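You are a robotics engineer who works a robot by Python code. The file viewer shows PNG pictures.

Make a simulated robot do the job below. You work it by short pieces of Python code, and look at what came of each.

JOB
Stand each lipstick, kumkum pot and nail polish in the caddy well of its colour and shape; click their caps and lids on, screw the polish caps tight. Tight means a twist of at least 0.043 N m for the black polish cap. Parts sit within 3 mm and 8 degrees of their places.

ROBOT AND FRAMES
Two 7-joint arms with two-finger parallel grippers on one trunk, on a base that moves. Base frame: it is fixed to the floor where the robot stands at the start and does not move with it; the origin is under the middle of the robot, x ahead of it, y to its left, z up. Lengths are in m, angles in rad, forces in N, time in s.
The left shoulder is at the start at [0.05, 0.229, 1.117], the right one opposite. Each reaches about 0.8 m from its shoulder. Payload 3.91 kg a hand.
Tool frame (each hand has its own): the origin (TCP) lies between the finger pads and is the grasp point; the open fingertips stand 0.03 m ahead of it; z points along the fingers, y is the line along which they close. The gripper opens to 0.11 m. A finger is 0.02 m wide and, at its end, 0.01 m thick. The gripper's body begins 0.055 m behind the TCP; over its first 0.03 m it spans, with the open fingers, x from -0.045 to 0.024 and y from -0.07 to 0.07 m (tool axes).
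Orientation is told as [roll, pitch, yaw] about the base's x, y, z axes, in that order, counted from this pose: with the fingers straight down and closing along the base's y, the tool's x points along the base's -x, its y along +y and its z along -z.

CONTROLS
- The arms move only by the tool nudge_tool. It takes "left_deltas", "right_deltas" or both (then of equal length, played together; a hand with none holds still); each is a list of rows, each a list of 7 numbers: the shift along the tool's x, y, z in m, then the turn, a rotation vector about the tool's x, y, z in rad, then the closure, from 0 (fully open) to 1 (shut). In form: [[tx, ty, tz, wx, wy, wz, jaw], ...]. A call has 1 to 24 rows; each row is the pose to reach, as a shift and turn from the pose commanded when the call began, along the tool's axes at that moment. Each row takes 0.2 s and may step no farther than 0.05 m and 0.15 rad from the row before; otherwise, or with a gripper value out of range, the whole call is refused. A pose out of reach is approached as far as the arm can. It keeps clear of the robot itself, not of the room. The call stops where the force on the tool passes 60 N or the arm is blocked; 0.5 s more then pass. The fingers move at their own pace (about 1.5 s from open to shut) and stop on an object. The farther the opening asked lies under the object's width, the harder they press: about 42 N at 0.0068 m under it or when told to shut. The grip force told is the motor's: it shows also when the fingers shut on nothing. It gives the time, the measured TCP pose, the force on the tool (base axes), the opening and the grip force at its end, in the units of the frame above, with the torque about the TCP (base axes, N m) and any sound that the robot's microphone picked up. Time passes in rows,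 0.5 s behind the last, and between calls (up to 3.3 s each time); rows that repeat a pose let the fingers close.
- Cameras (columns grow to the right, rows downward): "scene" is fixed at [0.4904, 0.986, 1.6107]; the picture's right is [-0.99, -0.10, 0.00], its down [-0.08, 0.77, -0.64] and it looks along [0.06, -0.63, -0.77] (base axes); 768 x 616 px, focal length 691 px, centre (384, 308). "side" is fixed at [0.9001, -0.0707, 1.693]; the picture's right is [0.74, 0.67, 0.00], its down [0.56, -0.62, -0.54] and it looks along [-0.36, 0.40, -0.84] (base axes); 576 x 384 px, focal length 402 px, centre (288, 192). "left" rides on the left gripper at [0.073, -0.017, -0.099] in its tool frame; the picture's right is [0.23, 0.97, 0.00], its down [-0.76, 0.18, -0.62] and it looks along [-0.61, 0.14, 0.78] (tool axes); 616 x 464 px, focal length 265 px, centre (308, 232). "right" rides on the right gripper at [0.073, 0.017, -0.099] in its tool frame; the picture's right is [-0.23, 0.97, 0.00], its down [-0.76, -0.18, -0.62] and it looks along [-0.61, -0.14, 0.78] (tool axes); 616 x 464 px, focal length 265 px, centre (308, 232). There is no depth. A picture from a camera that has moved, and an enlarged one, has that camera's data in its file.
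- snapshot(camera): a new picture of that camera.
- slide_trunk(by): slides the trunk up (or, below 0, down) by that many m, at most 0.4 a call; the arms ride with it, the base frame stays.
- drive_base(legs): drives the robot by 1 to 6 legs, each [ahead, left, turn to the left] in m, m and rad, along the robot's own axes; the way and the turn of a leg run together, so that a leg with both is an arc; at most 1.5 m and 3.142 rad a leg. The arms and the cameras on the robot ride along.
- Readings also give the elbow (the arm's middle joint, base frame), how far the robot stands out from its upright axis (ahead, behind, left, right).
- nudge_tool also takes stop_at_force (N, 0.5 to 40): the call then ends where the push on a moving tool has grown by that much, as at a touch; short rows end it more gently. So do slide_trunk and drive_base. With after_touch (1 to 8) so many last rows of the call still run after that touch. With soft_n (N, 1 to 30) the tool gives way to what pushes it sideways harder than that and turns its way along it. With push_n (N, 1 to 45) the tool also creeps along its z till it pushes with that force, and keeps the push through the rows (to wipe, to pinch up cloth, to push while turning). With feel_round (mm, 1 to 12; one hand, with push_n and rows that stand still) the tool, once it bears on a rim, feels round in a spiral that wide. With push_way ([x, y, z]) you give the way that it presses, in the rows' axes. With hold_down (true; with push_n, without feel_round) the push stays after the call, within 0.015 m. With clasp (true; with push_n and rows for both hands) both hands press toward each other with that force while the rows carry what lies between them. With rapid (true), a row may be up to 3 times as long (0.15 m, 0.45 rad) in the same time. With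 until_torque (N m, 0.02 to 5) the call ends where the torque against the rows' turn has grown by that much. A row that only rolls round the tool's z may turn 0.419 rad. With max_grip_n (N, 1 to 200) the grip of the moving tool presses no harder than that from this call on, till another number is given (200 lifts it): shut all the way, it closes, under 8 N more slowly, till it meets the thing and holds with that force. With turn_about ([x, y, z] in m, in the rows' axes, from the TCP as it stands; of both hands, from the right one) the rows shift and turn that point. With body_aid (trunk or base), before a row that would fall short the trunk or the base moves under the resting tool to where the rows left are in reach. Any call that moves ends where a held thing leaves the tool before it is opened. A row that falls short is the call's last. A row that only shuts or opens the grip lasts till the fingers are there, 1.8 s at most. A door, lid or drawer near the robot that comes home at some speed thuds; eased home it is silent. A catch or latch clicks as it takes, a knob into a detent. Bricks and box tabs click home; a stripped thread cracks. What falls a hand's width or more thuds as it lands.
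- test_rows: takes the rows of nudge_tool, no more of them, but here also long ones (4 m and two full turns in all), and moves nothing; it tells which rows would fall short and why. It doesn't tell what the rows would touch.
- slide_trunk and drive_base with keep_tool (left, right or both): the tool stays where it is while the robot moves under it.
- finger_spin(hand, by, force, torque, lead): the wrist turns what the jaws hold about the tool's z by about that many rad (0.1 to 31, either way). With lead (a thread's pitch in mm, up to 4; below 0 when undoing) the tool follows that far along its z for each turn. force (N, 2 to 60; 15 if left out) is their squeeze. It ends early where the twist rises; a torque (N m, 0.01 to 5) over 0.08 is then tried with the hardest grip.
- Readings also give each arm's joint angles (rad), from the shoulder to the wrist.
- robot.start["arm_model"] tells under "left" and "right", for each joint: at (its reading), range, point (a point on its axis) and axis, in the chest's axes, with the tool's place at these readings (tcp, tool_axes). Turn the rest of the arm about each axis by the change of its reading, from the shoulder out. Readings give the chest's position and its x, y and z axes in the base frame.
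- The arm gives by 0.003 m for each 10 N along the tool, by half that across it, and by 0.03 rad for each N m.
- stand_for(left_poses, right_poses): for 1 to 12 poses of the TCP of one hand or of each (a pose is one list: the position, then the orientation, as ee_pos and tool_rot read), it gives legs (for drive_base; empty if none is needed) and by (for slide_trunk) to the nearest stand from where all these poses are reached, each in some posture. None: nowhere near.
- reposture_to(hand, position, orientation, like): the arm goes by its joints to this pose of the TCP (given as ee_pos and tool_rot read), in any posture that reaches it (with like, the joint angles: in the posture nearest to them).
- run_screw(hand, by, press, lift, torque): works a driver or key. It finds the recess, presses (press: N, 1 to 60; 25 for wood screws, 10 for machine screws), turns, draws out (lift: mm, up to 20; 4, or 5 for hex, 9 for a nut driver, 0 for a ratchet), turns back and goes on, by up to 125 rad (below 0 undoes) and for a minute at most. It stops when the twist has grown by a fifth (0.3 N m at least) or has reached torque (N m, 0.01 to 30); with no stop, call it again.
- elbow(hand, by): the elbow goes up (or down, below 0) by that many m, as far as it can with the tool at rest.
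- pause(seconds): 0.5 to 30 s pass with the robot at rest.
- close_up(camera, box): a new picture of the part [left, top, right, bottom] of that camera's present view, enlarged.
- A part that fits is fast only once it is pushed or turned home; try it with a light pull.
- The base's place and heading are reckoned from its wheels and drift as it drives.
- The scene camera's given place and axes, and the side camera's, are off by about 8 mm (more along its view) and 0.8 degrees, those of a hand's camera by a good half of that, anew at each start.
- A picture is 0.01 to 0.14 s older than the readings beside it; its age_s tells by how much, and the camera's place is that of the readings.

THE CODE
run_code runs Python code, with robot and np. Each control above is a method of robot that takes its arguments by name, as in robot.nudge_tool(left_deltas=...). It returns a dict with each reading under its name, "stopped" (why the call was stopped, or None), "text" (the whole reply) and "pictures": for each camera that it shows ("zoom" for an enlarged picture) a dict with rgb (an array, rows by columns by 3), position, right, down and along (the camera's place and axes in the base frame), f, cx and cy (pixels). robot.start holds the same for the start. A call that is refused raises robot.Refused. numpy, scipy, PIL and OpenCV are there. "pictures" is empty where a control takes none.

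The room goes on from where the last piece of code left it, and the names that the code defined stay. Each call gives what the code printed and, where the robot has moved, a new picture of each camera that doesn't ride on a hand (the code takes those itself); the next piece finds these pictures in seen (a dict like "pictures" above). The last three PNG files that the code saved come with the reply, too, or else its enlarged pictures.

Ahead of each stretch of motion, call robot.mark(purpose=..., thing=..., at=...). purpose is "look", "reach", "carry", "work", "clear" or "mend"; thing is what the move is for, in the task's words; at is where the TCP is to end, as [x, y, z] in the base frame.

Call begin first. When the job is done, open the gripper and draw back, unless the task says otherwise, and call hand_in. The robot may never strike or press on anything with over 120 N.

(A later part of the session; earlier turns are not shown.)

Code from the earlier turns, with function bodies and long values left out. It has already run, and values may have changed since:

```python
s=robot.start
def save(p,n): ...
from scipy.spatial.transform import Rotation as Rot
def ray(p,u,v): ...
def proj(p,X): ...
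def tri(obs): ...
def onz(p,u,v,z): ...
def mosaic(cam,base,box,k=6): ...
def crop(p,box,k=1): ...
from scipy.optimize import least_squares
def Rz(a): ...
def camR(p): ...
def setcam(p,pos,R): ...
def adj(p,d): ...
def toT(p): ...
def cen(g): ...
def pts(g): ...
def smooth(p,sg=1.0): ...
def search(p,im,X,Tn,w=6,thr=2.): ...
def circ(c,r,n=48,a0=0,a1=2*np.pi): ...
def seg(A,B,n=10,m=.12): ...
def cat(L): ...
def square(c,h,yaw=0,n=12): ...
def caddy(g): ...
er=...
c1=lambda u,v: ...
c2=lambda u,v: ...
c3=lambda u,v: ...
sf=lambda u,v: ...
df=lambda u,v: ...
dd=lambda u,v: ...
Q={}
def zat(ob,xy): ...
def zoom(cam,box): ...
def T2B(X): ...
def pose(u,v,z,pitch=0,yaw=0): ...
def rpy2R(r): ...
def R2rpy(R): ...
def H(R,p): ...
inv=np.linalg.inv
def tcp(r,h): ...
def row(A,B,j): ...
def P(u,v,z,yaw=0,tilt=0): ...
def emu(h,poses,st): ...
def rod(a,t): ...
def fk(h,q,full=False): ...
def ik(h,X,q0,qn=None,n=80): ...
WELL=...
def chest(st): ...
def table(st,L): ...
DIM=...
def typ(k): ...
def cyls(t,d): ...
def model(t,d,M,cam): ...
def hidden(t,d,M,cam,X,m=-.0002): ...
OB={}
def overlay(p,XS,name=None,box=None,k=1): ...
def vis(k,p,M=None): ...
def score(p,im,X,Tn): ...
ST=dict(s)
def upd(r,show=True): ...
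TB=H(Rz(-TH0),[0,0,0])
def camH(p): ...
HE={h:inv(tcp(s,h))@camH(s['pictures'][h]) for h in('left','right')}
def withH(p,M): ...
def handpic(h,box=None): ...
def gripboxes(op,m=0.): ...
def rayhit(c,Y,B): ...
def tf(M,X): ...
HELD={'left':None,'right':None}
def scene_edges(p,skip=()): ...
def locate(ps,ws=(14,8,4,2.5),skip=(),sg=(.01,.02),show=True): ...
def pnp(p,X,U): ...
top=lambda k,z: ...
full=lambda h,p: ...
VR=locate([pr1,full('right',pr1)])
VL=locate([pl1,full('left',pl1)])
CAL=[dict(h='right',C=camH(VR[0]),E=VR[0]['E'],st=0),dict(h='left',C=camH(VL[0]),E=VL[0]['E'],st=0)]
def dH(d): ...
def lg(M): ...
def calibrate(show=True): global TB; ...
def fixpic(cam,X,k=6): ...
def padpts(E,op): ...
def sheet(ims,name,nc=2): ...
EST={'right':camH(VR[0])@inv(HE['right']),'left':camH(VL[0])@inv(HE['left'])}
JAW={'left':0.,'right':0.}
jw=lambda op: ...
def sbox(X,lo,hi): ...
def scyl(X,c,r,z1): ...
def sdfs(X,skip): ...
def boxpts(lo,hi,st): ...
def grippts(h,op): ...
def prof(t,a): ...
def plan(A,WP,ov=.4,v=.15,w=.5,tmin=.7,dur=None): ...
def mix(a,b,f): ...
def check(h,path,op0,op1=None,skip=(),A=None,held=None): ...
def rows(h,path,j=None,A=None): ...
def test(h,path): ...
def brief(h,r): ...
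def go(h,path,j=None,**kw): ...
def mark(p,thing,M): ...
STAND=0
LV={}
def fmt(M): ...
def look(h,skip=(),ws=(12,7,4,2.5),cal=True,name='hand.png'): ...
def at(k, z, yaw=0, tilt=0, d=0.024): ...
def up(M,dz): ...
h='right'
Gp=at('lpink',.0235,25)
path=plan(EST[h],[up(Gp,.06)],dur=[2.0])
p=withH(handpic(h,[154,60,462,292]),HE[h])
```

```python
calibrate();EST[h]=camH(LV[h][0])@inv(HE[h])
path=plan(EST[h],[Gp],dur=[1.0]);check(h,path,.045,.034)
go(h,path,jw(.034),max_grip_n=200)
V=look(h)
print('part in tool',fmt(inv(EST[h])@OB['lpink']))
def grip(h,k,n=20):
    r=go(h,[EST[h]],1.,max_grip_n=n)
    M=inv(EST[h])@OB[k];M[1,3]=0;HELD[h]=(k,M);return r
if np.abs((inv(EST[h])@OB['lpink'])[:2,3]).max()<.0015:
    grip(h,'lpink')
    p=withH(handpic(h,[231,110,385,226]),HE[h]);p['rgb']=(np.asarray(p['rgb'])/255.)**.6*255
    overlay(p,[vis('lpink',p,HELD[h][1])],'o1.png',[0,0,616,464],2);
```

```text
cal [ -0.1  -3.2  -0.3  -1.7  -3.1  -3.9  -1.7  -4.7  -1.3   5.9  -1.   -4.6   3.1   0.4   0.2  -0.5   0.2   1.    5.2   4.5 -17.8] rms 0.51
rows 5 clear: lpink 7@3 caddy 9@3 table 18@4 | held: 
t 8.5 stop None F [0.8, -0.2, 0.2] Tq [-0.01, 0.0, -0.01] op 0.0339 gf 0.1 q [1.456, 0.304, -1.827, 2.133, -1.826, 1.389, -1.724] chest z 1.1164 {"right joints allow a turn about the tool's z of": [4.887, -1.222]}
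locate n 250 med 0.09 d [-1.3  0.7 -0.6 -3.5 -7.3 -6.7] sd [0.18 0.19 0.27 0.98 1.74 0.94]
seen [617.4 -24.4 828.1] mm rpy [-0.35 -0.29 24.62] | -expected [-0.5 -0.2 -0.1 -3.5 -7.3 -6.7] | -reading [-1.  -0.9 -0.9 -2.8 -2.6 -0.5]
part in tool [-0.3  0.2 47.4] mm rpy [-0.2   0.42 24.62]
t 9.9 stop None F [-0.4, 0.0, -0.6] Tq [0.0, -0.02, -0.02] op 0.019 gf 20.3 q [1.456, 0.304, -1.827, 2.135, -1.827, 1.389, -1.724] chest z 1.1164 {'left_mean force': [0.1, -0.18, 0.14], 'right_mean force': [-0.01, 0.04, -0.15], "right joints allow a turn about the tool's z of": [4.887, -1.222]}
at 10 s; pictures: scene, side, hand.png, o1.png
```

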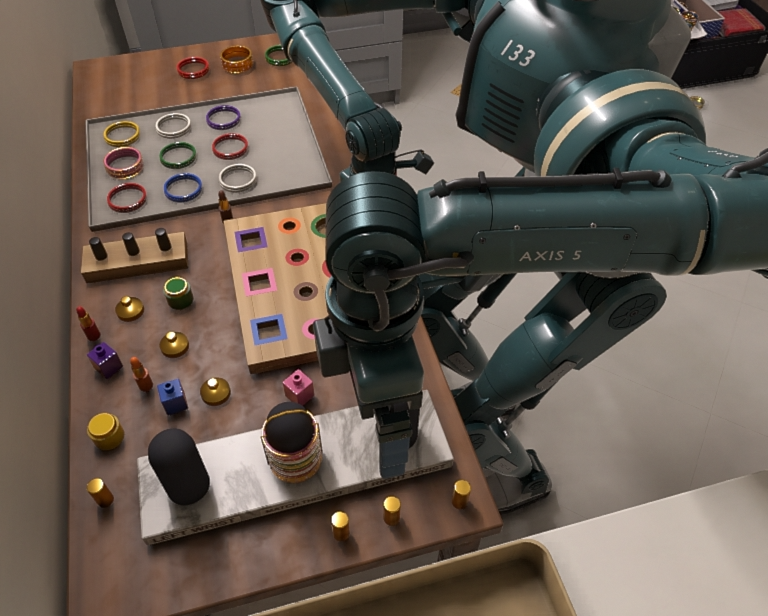

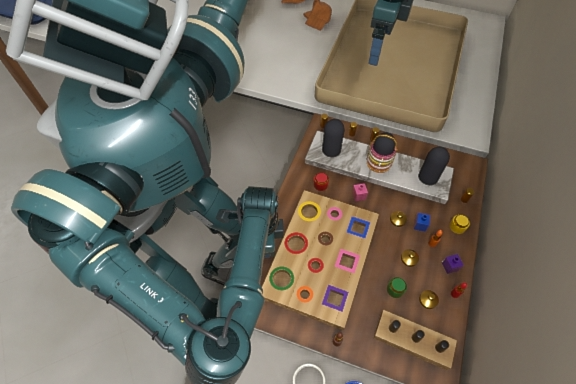

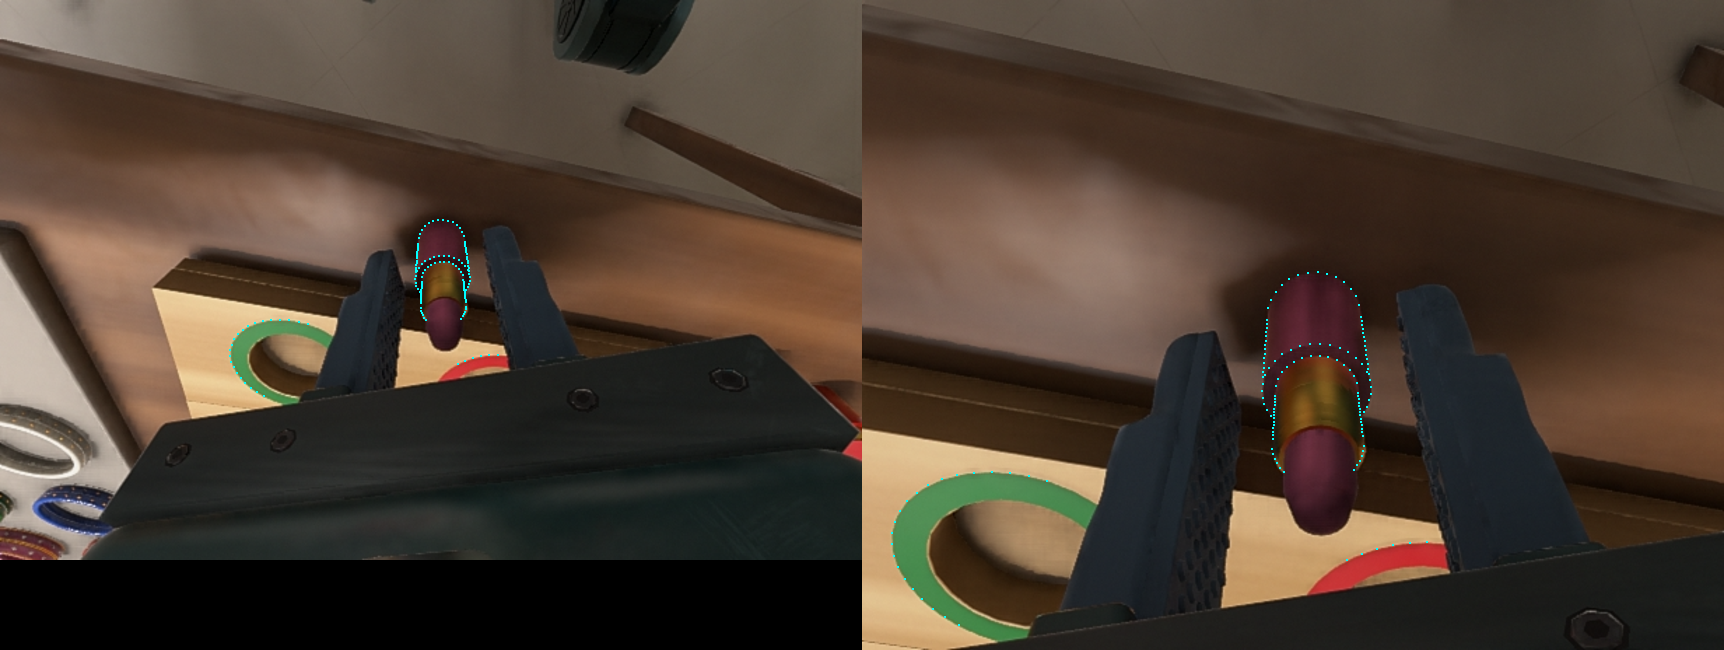

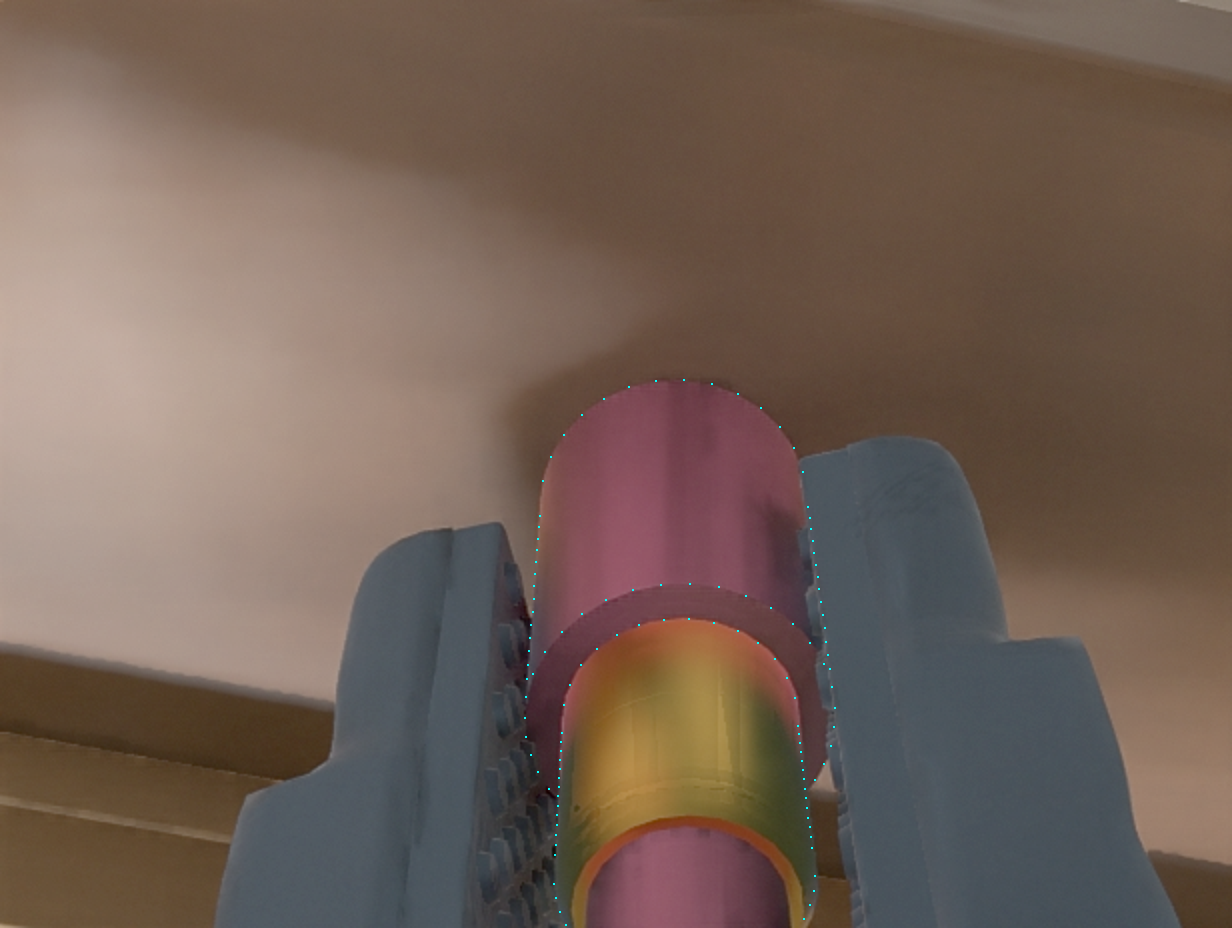

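```python
NAME=dict(lpink='pink lipstick',lbrown='brown lipstick',lred='red lipstick',lor='orange lipstick',potr='red kumkum pot',potg='green kumkum pot',poty='yellow kumkum pot',bpink='pink nail polish',bblue='blue nail polish',bpur='purple nail polish')
for k in OB:NAME.setdefault(k,dict(g='lipstick cap',lid='kumkum pot lid',k='black polish cap').get(typ(k)))
def bright(p):
    q=dict(p);q['rgb']=(np.asarray(p['rgb'])/255.)**.65*255;return q
def fit_held(h,name='held.png',ws=(16,8,4,3)):
    k,M0=HELD[h];t=typ(k);d=DIM[t]
    p=bright(withH(handpic(h,[205,110,411,265]),HE[h]));im=smooth(p,1.2)
    c=H(np.eye(3),[0,0,.024]);mk=lambda x:c@dH(x)@inv(c)@M0;x=np.zeros(6)
    sg=np.array([.001,.001,.0002,.003,.01,.02])
    for w in ws:
        M=mk(x);X,Tn=model(t,d,M,p['position']);e=search(p,im,X,Tn,w,1.5)
        e=(e[0],e[1],e[2]&~hidden(t,d,M,p['position'],X)&~rayhit(HE[h][:3,3],X,gripboxes(ST[h+'_opening']+.001)))
        o=least_squares(lambda x:np.r_[er(p,model(t,d,mk(x),p['position'])[0],e)*.4,x/sg],x,x_scale=.001,loss='soft_l1',f_scale=.5);x=o.x
    HELD[h]=(k,mk(x));print('held',k,(x*1000).round(2),'n',e[2].sum(),'foot',(mk(x)[:3,3]*1000).round(2))
    if name:overlay(p,[vis(k,p,mk(x))],name,[0,0,616,464],1.5)
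def put(h,xy,z,yaw):
    # tool pose that holds the part upright with its foot at xy,z; yaw is the tool's (the bottle's: nearest square fit)
    k,M=HELD[h];E=inv(M);a=np.radians(yaw)-np.arctan2(-E[0,1],E[1,1])
    if typ(k)=='b':a=np.round(a/(np.pi/2))*np.pi/2
    return H(Rz(a),[xy[0],xy[1],z])@E
def foot(h): return EST[h]@HELD[h][1]
def carry(h,xy,z,yaw,zt,via=(),ov=.4,zt2=None):
    B=put(h,xy,z,yaw);A=EST[h];zt2=zt if zt2 is None else zt2
    path=plan(A,[up(A,zt-foot(h)[2,3]),*via,up(B,zt2-z),B],ov=ov)
    check(h,path,ST[h+'_opening']);return path
def off(h,xy):
    F=foot(h);print('foot off mm',((F[:2,3]-np.array(xy[:2]))*1000).round(2),'z',F[2,3].round(4),'lean deg',np.degrees(F[:2,2]).round(2),'yaw',np.degrees(np.arctan2(F[1,0],F[0,0])).round(2))
ZW=.7922
fit_held(h)
k='lpink';path=carry(h,WELL[k],.812,25,.828)
if test(h,path):
    mark('carry',NAME[k],put(h,WELL[k],ZW,25));go(h,path);look(h);fit_held(h);off(h,WELL[k])
```

```text
held lpink [ 0.04 -0.01 -0.05  1.46 -0.38 -0.22] n 78 foot [-0.23 -0.05 47.32]
rows 13 clear: caddy 13@0 table 20@0 | held: table 3@0 caddy 6@12
every row is in reach
t 13.0 stop None F [0.1, -0.1, -0.3] Tq [0.01, 0.01, -0.03] op 0.019 gf 19.6 q [1.478, -0.175, -1.691, 1.267, -1.627, 1.44, -2.15] chest z 1.1164 {"right joints allow a turn about the tool's z of": [5.236, -0.698]}
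locate n 515 med 0.1 d [ 0.7  0.  -0.2  6.1  3.5  4.1] sd [0.08 0.08 0.06 0.46 0.52 0.21]
seen [744.6 127.8 859. ] mm rpy [ 0.13 -0.24 25.23] | -expected [ 0.2  0.9 -0.3  6.1  3.5  4.1] | -reading [ 0.3 -1.1 -0.5  2.7 -1.2  1.3]
held lpink [ 0.01  0.01 -0.04  0.51  1.15 -0.13] n 80 foot [-0.19 -0.05 47.29]
foot off mm [0.03 1.19] z 0.8117 lean deg [ 0.25 -0.3 ] yaw 0.64
at 13 s; pictures: scene, side, hand.png, held.png
```

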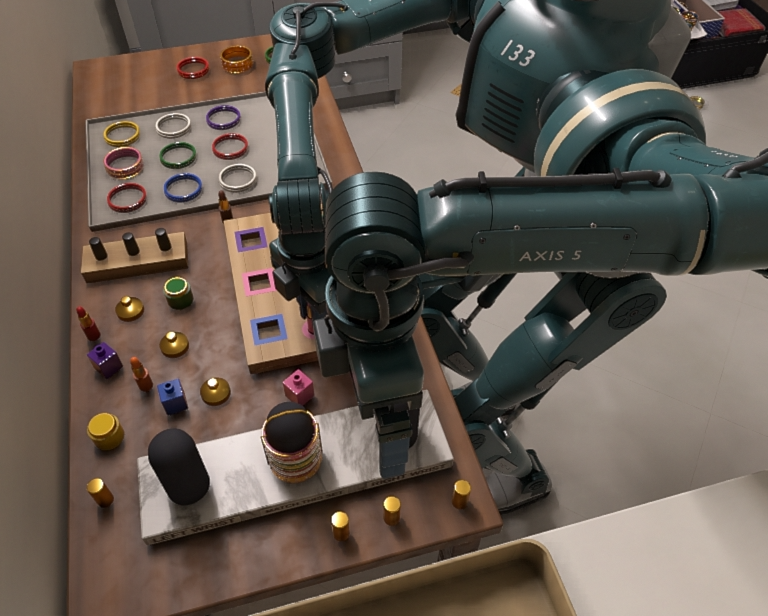

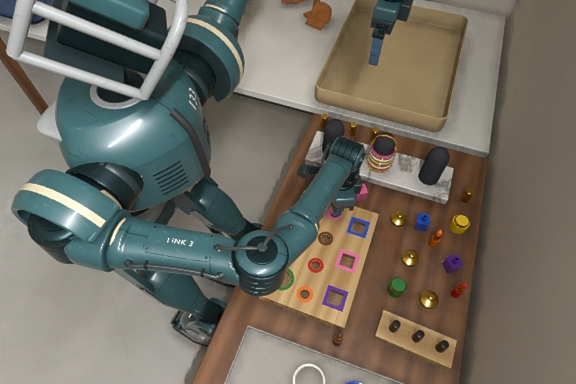

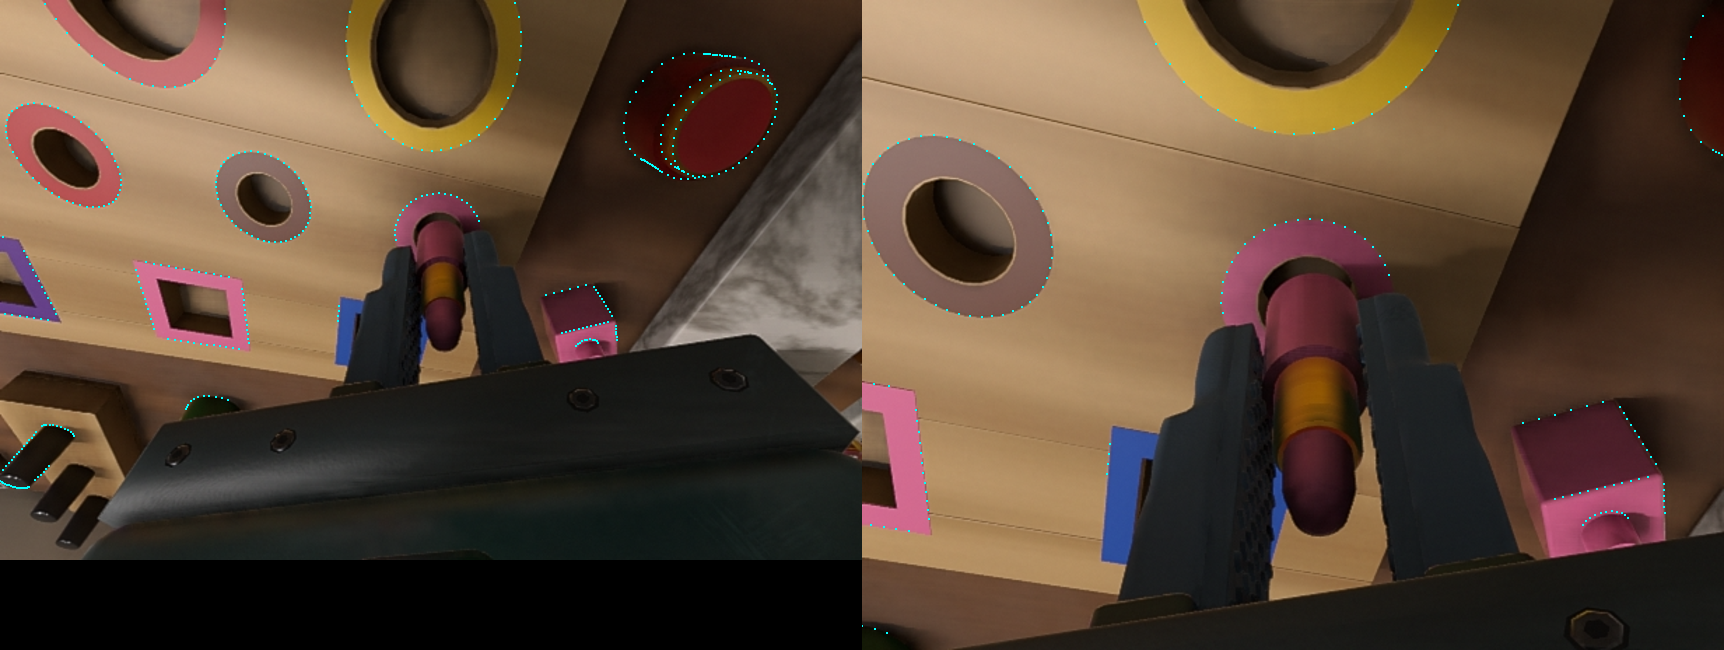

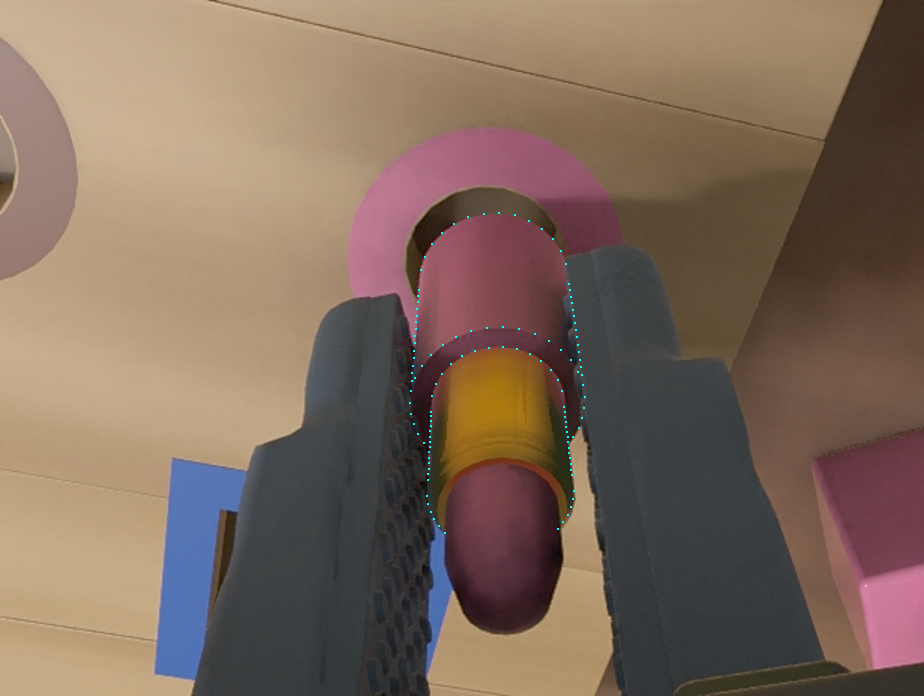

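```python
def shift(M,d):
    M=M.copy();M[:3,3]+=d;return M
def lower(h,xy,z,f=5,zs=None,level=False,**kw):
    F=foot(h);A=EST[h];d=np.r_[np.array(xy[:2])-F[:2,3],0];dz=z-F[2,3]
    B=shift(A,d)
    if level:B=put(h,xy,F[2,3],np.degrees(np.arctan2(-A[0,1],A[1,1])))
    n=max(3,int(np.ceil((-dz-.005)/.0045)))
    zs=np.r_[-.001,-.003,np.linspace(-.003,dz+.002,n+1)[1:],dz] if zs is None else zs
    return go(h,[up(B,a) for a in zs],stop_at_force=f,**kw)
r=lower(h,WELL[k],ZW);look(h);fit_held(h);off(h,WELL[k])
```

```text
t 14.8 stop None F [0.6, 0.5, 3.1] Tq [-0.01, -0.01, -0.01] op 0.019 gf 20.5 q [1.45, -0.176, -1.717, 1.253, -1.648, 1.412, -2.155] chest z 1.1165 {"right joints allow a turn about the tool's z of": [5.236, -0.698]}
locate n 369 med 0.1 d [ 0.5 -0.   0.8 -0.9 -0.3 -0.3] sd [0.08 0.1  0.07 0.62 0.58 0.24]
seen [745.1 126.5 840.3] mm rpy [ 0.08 -0.23 25.22] | -expected [ 0.5 -0.1  0.8 -0.9 -0.3 -0.3] | -reading [ 1.3 -0.7 -0.7  1.8 -1.5  1. ]
held lpink [ 0.03 -0.03 -0.05  0.47  2.08 -0.16] n 66 foot [-0.11 -0.08 47.24]
foot off mm [ 0.5  -0.24] z 0.793 lean deg [ 0.33 -0.17] yaw 0.63
at 15 s; pictures: scene, side, hand.png, held.png
```

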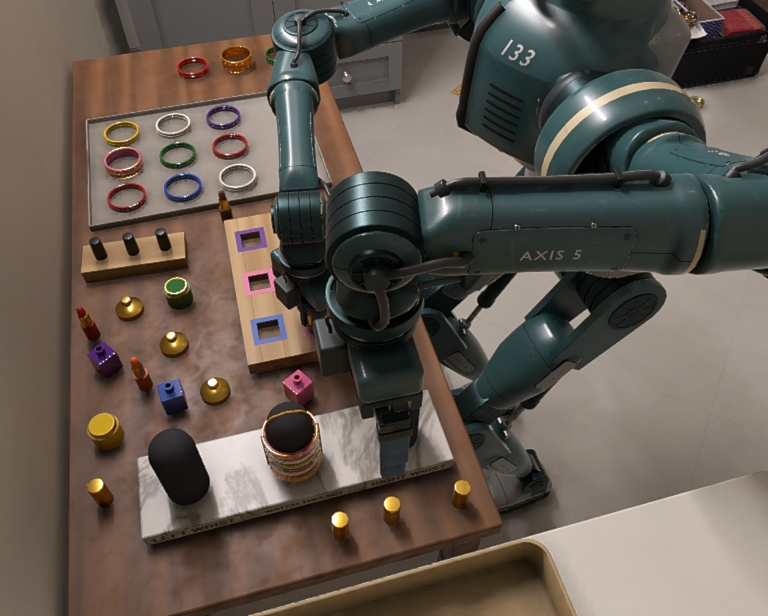

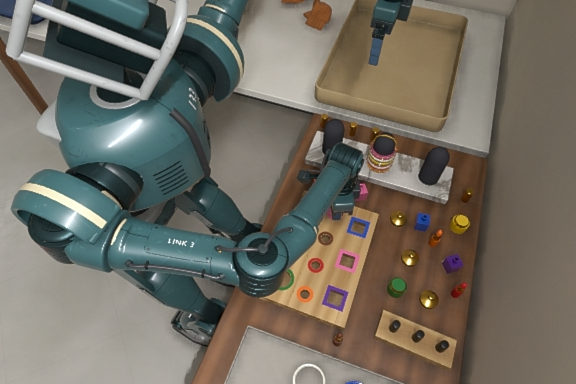

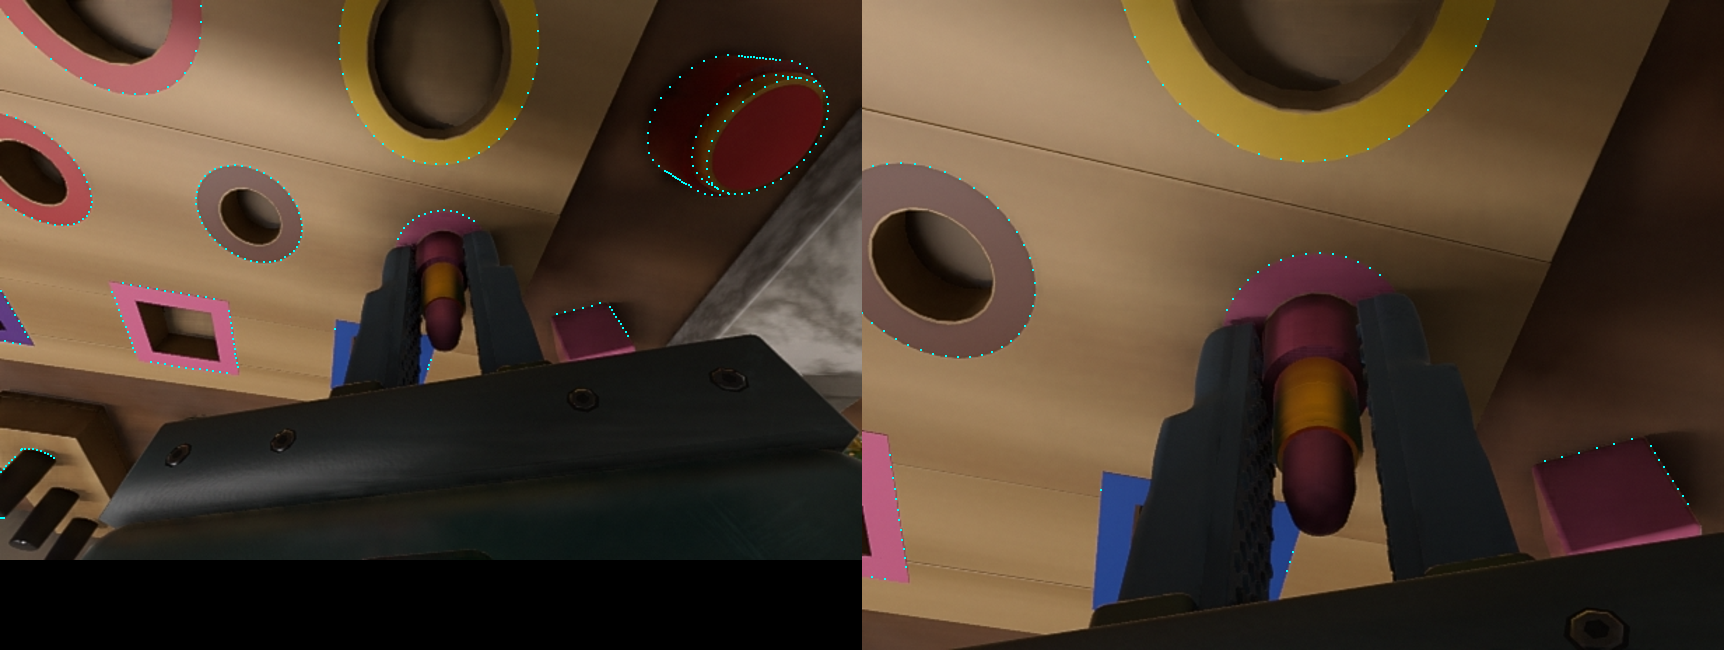

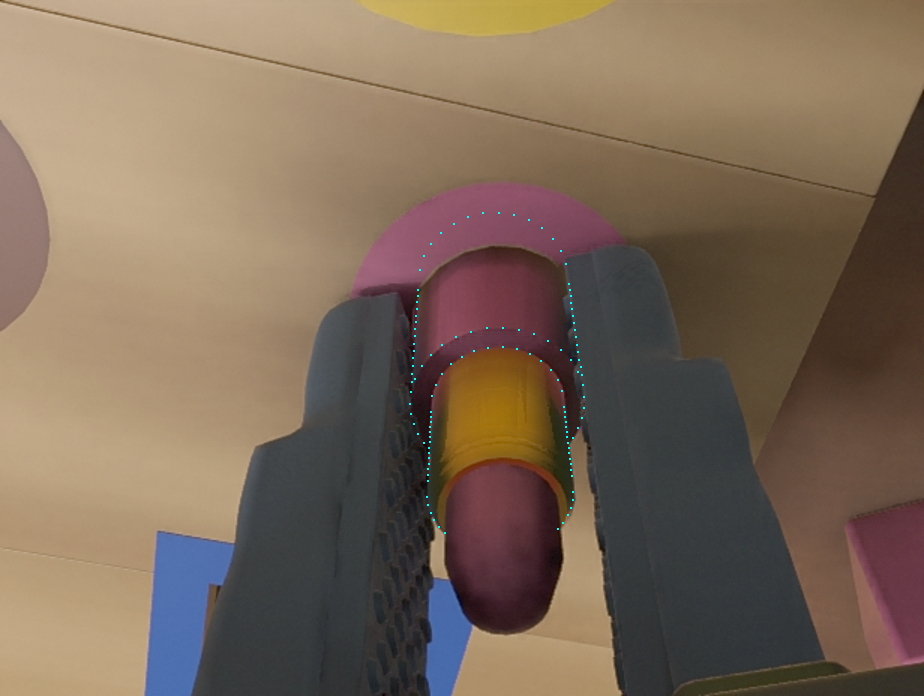

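```python
def release(h,op):
    k=HELD[h][0];F=foot(h);OB[k]=H(Rz(np.arctan2(F[1,0],F[0,0])),F[:3,3])
    mark('clear',NAME[k],up(EST[h],.06));HELD[h]=None
    return go(h,[EST[h]],jw(op),max_grip_n=200)
def reach(h,Gp,op,zt=.905,zt2=None,via=(),ov=.3,op0=None):
    A=EST[h];zt2=zt if zt2 is None else zt2
    path=plan(A,[up(A,zt-A[2,3]),*via,up(Gp,zt2-Gp[2,3]),Gp],ov=ov)
    c=check(h,path,ST[h+'_opening'] if op0 is None else op0,op);return path,c
_se=scene_edges
def scene_edges(p,skip=()):
    X,Tn,W=_se(p,skip);ok=~rayhit(np.array(p['position']),X,[(np.array([.6485,-.135,.7]),np.array([.849,.166,.8058]))]);return X[ok],Tn[ok],W[ok]
def take(h,k,n=20,tol=.002):
    look(h);M=inv(EST[h])@OB[k];z=.024;c=M[:3,3]+M[:3,2]*(z-M[2,3])/M[2,2];print('axis at pad',(c*1000).round(2),'foot',fmt(M))
    assert np.abs(c[:2]).max()<tol
    grip(h,k,n);fit_held(h)
for y in(-30,-45,-60):check(h,[at('lbrown',.0235,y)],.031,A=up(at('lbrown',.0235,y),.01))
release(h,.031)
k='lbrown';Gp=at(k,.0235,-50);path,c=reach(h,Gp,.031,.915,.90)
if test(h,path) and c>.003:
    mark('reach',NAME[k],Gp);go(h,path);take(h,k)
```

```text
rows 1 clear: caddy -1@0 lbrown 5@0 btray 12@0 table 18@0 | held: lbrown -0@0 table 1@0 caddy 17@0
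rows 1 clear: caddy 5@0 lbrown 5@0 btray 14@0 table 18@0 | held: lbrown -0@0 table 1@0 caddy 17@0
rows 1 clear: lbrown 5@0 caddy 10@0 btray 18@0 table 18@0 | held: lbrown -0@0 table 1@0 caddy 17@0
t 15.4 stop None F [-0.3, -0.5, 0.0] Tq [-0.04, 0.0, -0.04] op 0.0311 gf 0.0 q [1.449, -0.182, -1.721, 1.246, -1.648, 1.415, -2.159] chest z 1.1164 {'left_mean force': [0.01, -0.02, 0.23], 'right_mean force': [0.31, 0.18, 0.87], "right joints allow a turn about the tool's z of": [5.236, -0.698]}
rows 19 clear: lpink 5@0 lbrown 5@17 caddy 7@18 btray 15@18 table 18@18 | held: 
every row is in reach
t 19.6 stop None F [-0.3, -0.8, 0.9] Tq [0.01, 0.02, -0.02] op 0.0311 gf 0.0 q [1.433, 0.552, -1.686, 1.473, -1.669, 1.377, -1.351] chest z 1.1164 {"right joints allow a turn about the tool's z of": [4.363, -1.571]}
locate n 226 med 0.06 d [ 0.9  0.2 -0.8  0.7  6.4  1.4] sd [0.29 0.5  0.34 4.12 2.68 0.76]
seen [ 843.9 -161.6  827.1] mm rpy [ -0.26   0.27 -49.92] | -expected [ 0.4  0.3 -1.1  0.7  6.4  1.4] | -reading [ 2.4 -1.1 -1.3  1.3  1.9  1.6]
axis at pad [-0.11 -0.35 24.  ] foot [-0.2 -0.2 46.4] mm rpy [  0.04  -0.37 -49.92]
t 20.8 stop None F [0.3, -0.8, -0.1] Tq [0.01, 0.0, -0.01] op 0.0188 gf 20.2 q [1.433, 0.553, -1.686, 1.475, -1.669, 1.377, -1.351] chest z 1.1164 {'left_mean force': [-0.05, 0.05, -0.09], 'right_mean force': [0.17, 0.04, -0.06], "right joints allow a turn about the tool's z of": [4.363, -1.571]}
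held lbrown [ 0.19 -0.06 -0.04  0.34  3.92 -0.  ] n 80 foot [ 0.07 -0.07 46.36]
at 21 s; pictures: scene, side, hand.png, held.png
```

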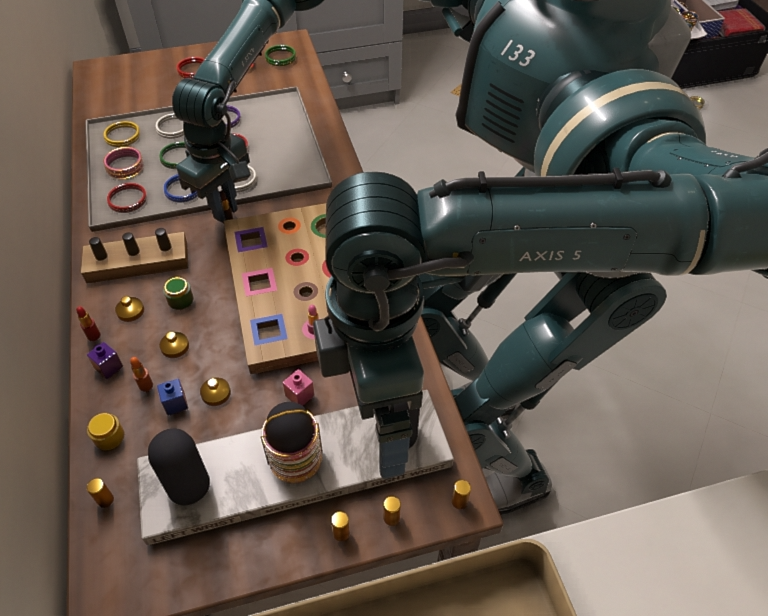

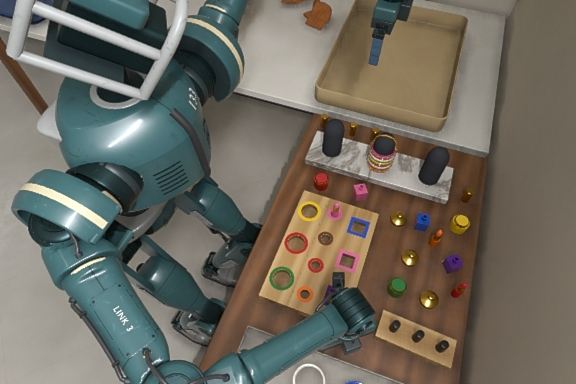

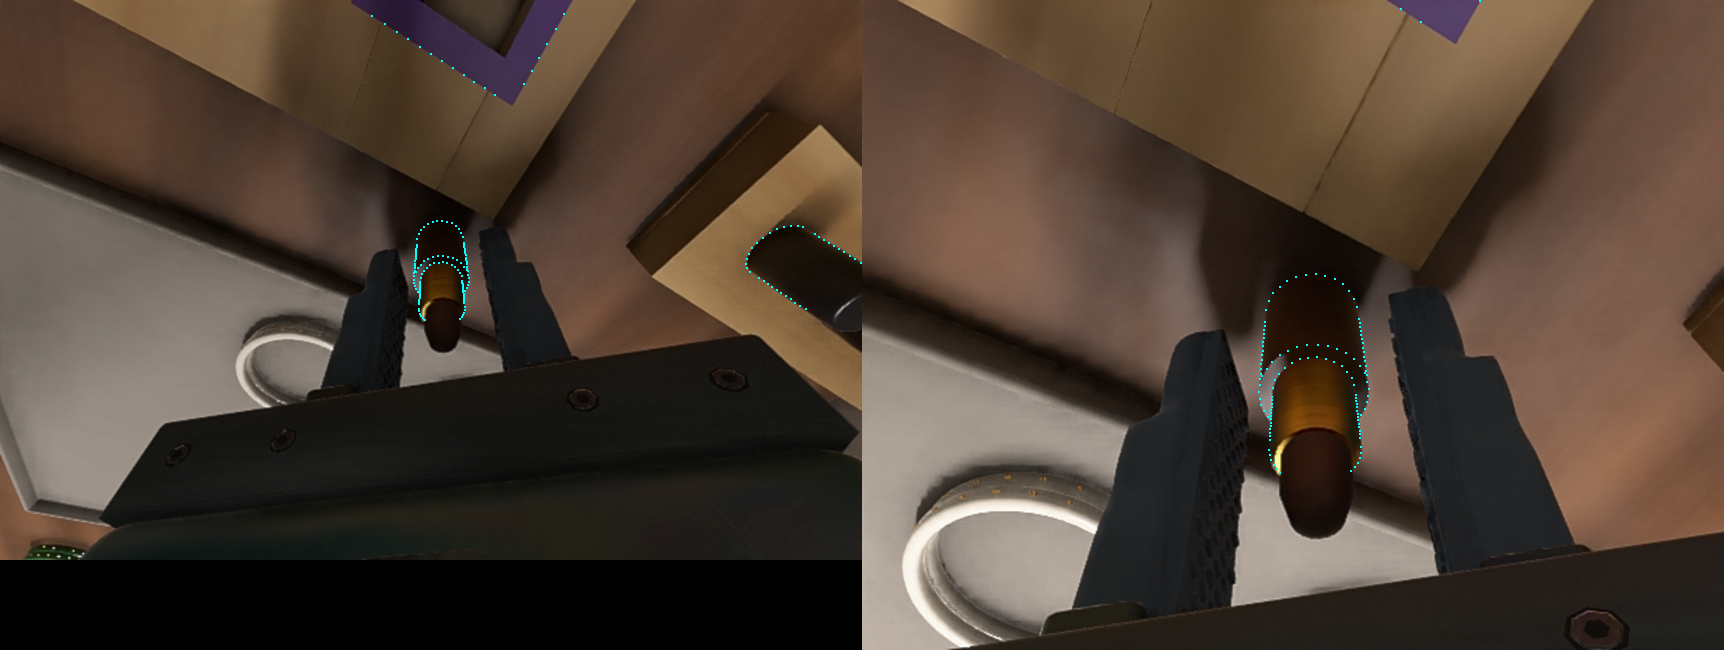

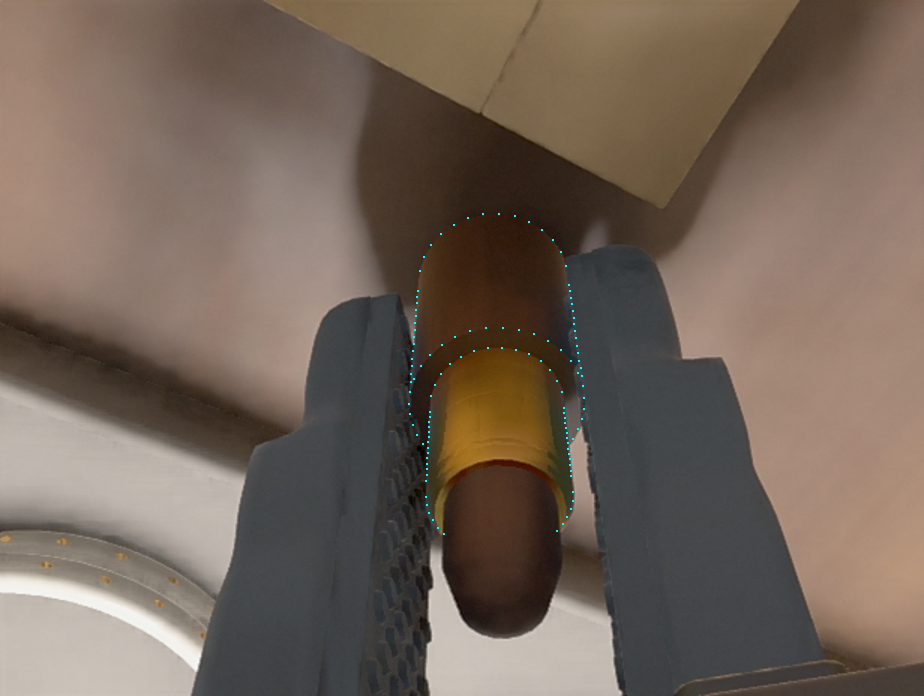

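```python
def look(h,skip=(),ws=(12,7,4,2.5),cal=True,name='hand.png'):
    rd=TB@tcp(ST,h);C=H(rd[:3,:3],(EST[h][:3,3]+rd[:3,3])/2)@HE[h]
    ps=[bright(withH(handpic(h,b),C)) for b in([0,0,616,464],[154,60,462,292])]
    V=locate(ps,ws,skip,sg=(.002,.002) if len(ws)<5 else(.01,.01));LV[h]=V
    if cal:CAL.append(dict(h=h,C=camH(V[0]),E=V[0]['E'],st=STAND,cmd=EST[h].copy()))
    E=camH(V[0])@inv(HE[h])
    dl=lambda a,b:(np.r_[a[:3,3]-b[:3,3],Rot.from_matrix(a[:3,:3]@b[:3,:3].T).as_rotvec()]*1000).round(1)
    print('seen',fmt(E),'| -expected',dl(E,EST[h]),'| -reading',dl(E,rd));EST[h]=E
    if name:sheet([overlay(p,[scene_edges(p)[0]],None,[0,0,616,464],1.1) for i,p in enumerate(V)],name)
    return V
Z0={k:OB[k][2,3] for k in OB};Z0['lpink']=Z0['lred']
def stand_in(h,path,yaw):
    k=HELD[h][0];z=Z0[k]+.0118
    assert test(h,path)
    mark('carry',NAME[k],put(h,WELL[k],z,yaw));r=go(h,path);assert not r['stopped']
    look(h,name='over.png');fit_held(h);off(h,WELL[k])
    assert np.linalg.norm(foot(h)[:2,3]-WELL[k][:2])<.0035 and np.abs(foot(h)[:2,2]).max()<.03
    lower(h,WELL[k],z,level=typ(k)=='b');look(h);off(h,WELL[k])
stand_in(h,carry(h,WELL[k],.812,-15,.830,ov=.3),-15)
```

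```text
rows 14 clear: caddy 6@0 table 19@0 btray 20@0 | held: table 3@0 caddy 6@13
every row is in reach
t 24.0 stop None F [0.3, -0.4, 0.1] Tq [-0.01, 0.01, -0.01] op 0.0188 gf 20.2 q [1.482, 0.065, -1.693, 1.532, -1.662, 1.45, -1.421] chest z 1.1167 {"right joints allow a turn about the tool's z of": [4.538, -1.571]}
locate n 635 med 0.09 d [-0.3  0.6 -0.9 -0.5 -3.   0.7] sd [0.07 0.05 0.05 0.29 0.45 0.16]
seen [744.   53.5 858. ] mm rpy [ -0.43  -0.56 -14.9 ] | -expected [-1.   0.7 -0.3 -5.9 -9.3  1.7] | -reading [ 1.   0.5 -1.  -0.5 -3.   0.7]
held lbrown [-0.02 -0.02 -0.05 -0.14  0.8  -0.02] n 88 foot [ 0.07 -0.09 46.31]
foot off mm [-0.59  0.37] z 0.8117 lean deg [-0.49  0.32] yaw 35.02
t 25.7 stop None F [0.2, 0.6, 0.8] Tq [-0.01, 0.03, 0.03] op 0.0188 gf 20.3 q [1.454, 0.063, -1.717, 1.518, -1.688, 1.421, -1.426] chest z 1.1168 {"right joints allow a turn about the tool's z of": [4.712, -1.571]}
locate n 511 med 0.1 d [-0.2 -1.   0.2 -0.7 -2.4 -0.2] sd [0.07 0.05 0.05 0.3  0.53 0.16]
seen [744.7  52.1 839.6] mm rpy [ -0.44  -0.53 -14.96] | -expected [ 0.1 -1.   0.7 -0.1  0.6 -1. ] | -reading [-0.  -1.1 -0.1 -0.7 -2.4 -0.2]
foot off mm [ 0.09 -0.98] z 0.7933 lean deg [-0.46  0.32] yaw 34.96
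at 26 s; pictures: scene, side, over.png, held.png, hand.png
```

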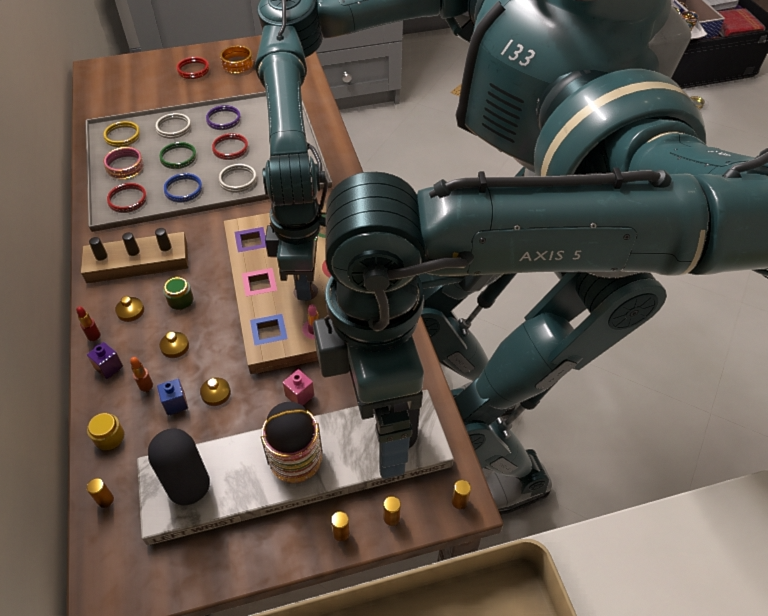

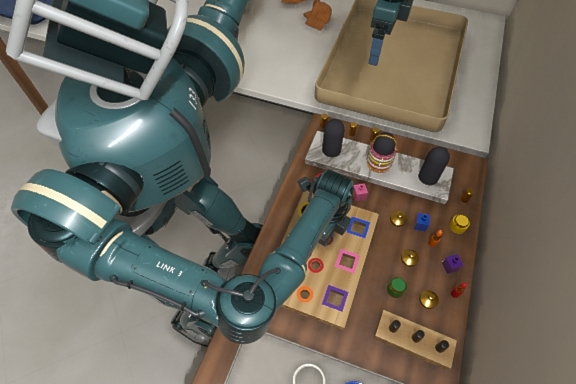

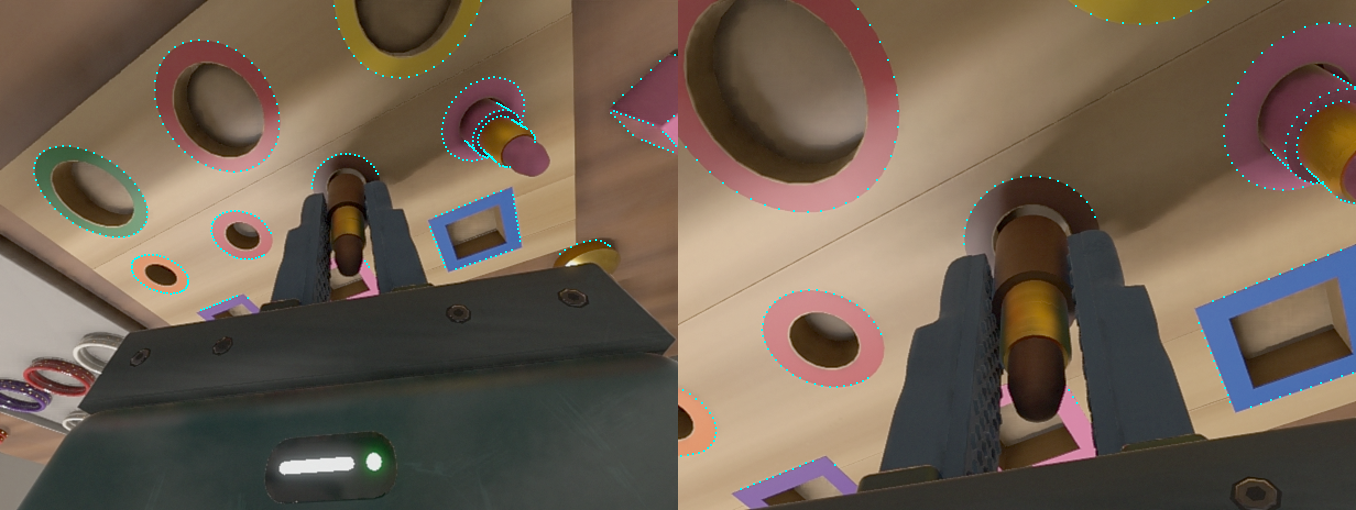

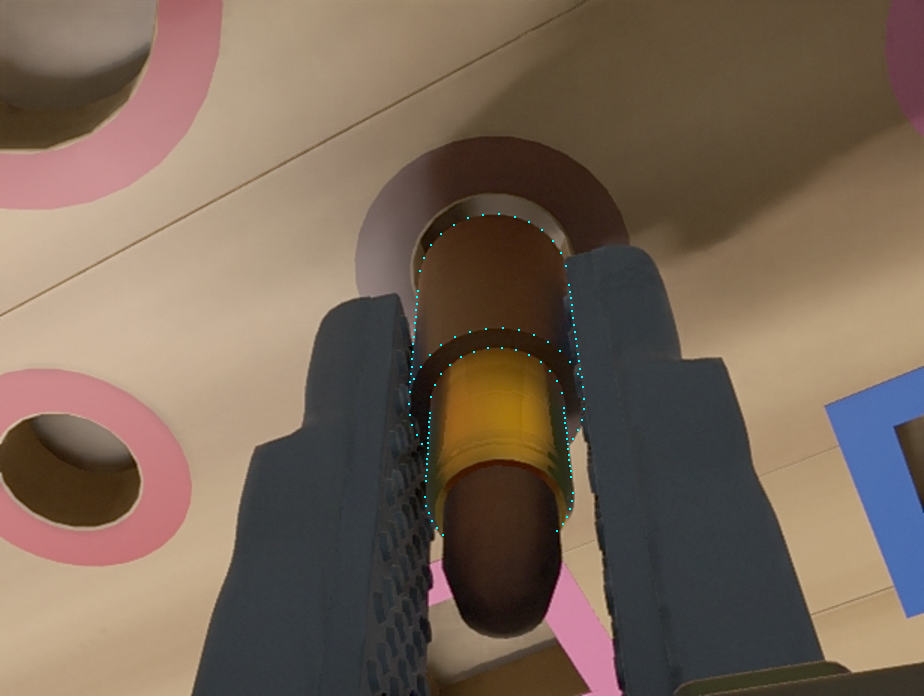

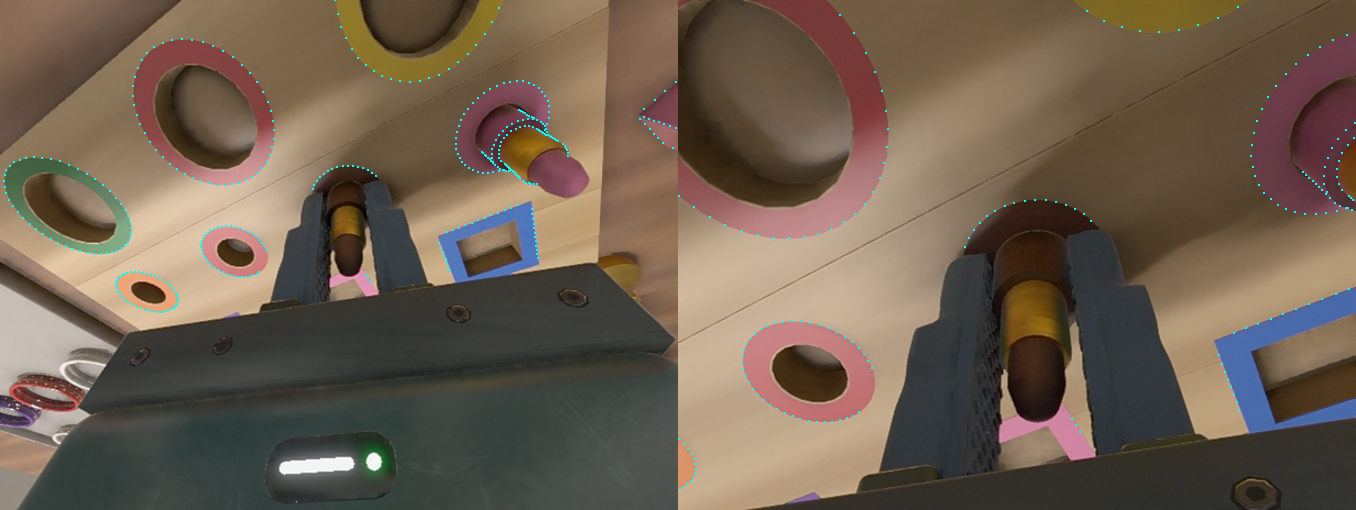

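```python
release(h,.032)
Pk=P(.80,-.22,.95,0);path=plan(EST[h],[up(EST[h],.08),Pk],ov=.3);c=check(h,path,.032)
if test(h,path) and c>.003:
    mark('clear',NAME['lbrown'],Pk);go(h,path,[jw(.032)]*4+[jw(.054)]*(len(path)-4));look(h,name=None)
calibrate();EST['right']=camH(LV['right'][0])@inv(HE['right']);EST['left']=camH(VL[0])@inv(HE['left'])
def CH(): return TB@H(np.array(ST['chest axes']).T,ST['chest position'])
h='left';k='potr';Gp=at(k,.0225,-45);Hv=up(Gp,.16)
q0=np.array(ST['left_joint angles'])
q1,e,ps=ik(h,inv(CH())@Hv,[1.3,.9,-1.4,2.,1.4,-1.6,.5]);print(q1,e,ps[3])
jp=[CH()@fk(h,q0+(q1-q0)*f) for f in np.linspace(0,1,9)]
for M in jp:print(fmt(M))
check(h,jp[1:],.11)
for y in(-30,-45,-60):check(h,[at(k,.0225,y)],.052,A=up(at(k,.0225,y),.05))
```

```text
t 26.2 stop None F [0.3, -1.9, 1.8] Tq [-0.03, 0.01, 0.03] op 0.0315 gf 0.0 q [1.452, 0.065, -1.717, 1.518, -1.688, 1.421, -1.428] chest z 1.1168 {'left_mean force': [-0.43, 0.17, 0.01], 'right_mean force': [-0.16, -1.33, 1.81], "right joints allow a turn about the tool's z of": [4.712, -1.571]}
rows 13 clear: lbrown 6@0 caddy 6@0 lpink 30@0 | held: 
every row is in reach
t 29.3 stop None F [-0.8, 0.3, 0.1] Tq [0.01, 0.02, 0.01] op 0.0538 gf 0.0 q [1.642, 0.815, -1.59, 1.759, -1.51, 1.593, -2.21] chest z 1.114 {"right joints allow a turn about the tool's z of": [5.236, -0.698]}
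locate n 228 med 0.1 d [ 0.2 -1.4 -0.2  0.1 -0.7  0.2] sd [0.33 0.28 0.38 1.26 1.27 0.56]
seen [ 799.4 -221.   949.5] mm rpy [ 0.26  0.26 -0.38] | -expected [-0.6 -1.  -0.5  4.5  4.5 -6.7] | -reading [ 1.1 -1.8  0.2  0.1 -0.7  0.2]
cal [  0.1  -3.1  -0.6  -1.2  -3.   -3.5  -1.5  -4.6  -1.6   6.4  -1.9  -4.5   1.8   1.    0.   -0.5   0.3  -2.4   6.4   3.8 -17.3] rms 0.72
[ 1.486   1.0567 -1.2418  2.2586  1.7028 -1.7929  0.4444] 1.286615542850901e-16 [ 0.2188  0.4896 -0.0078]
[ 729.7  436.3 1108.5] mm rpy [ 0.07 -0.01 -1.23]
[ 698.7  456.  1079.8] mm rpy [-3.79  0.77  1.99]
[ 680.   452.4 1045.2] mm rpy [-8.18  1.93  1.99]
[ 673.4  428.9 1013. ] mm rpy [-12.21   2.74  -1.22]
[675.4 390.5 989.2] mm rpy [-14.96   2.71  -7.19]
[680.8 343.7 976.5] mm rpy [-15.57   1.78 -15.27]
[684.6 295.  974. ] mm rpy [-13.39   0.42 -24.73]
[684.4 250.3 978.7] mm rpy [ -8.13  -0.49 -34.89]
[680.1 214.5 987.1] mm rpy [ -0.   0. -45.]
rows 8 clear: post1 22@5 | held: 
rows 1 clear: potr 6@0 caddy 11@0 post1 12@0 marble 14@0 table 17@0 | held: 
rows 1 clear: potr 6@0 caddy 15@0 table 17@0 marble 18@0 post1 28@0 | held: 
rows 1 clear: potr 6@0 table 17@0 post1 17@0 caddy 21@0 marble 24@0 | held:
at 29 s; pictures: scene, side, 113_zoom.png, 114_zoom.png
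```

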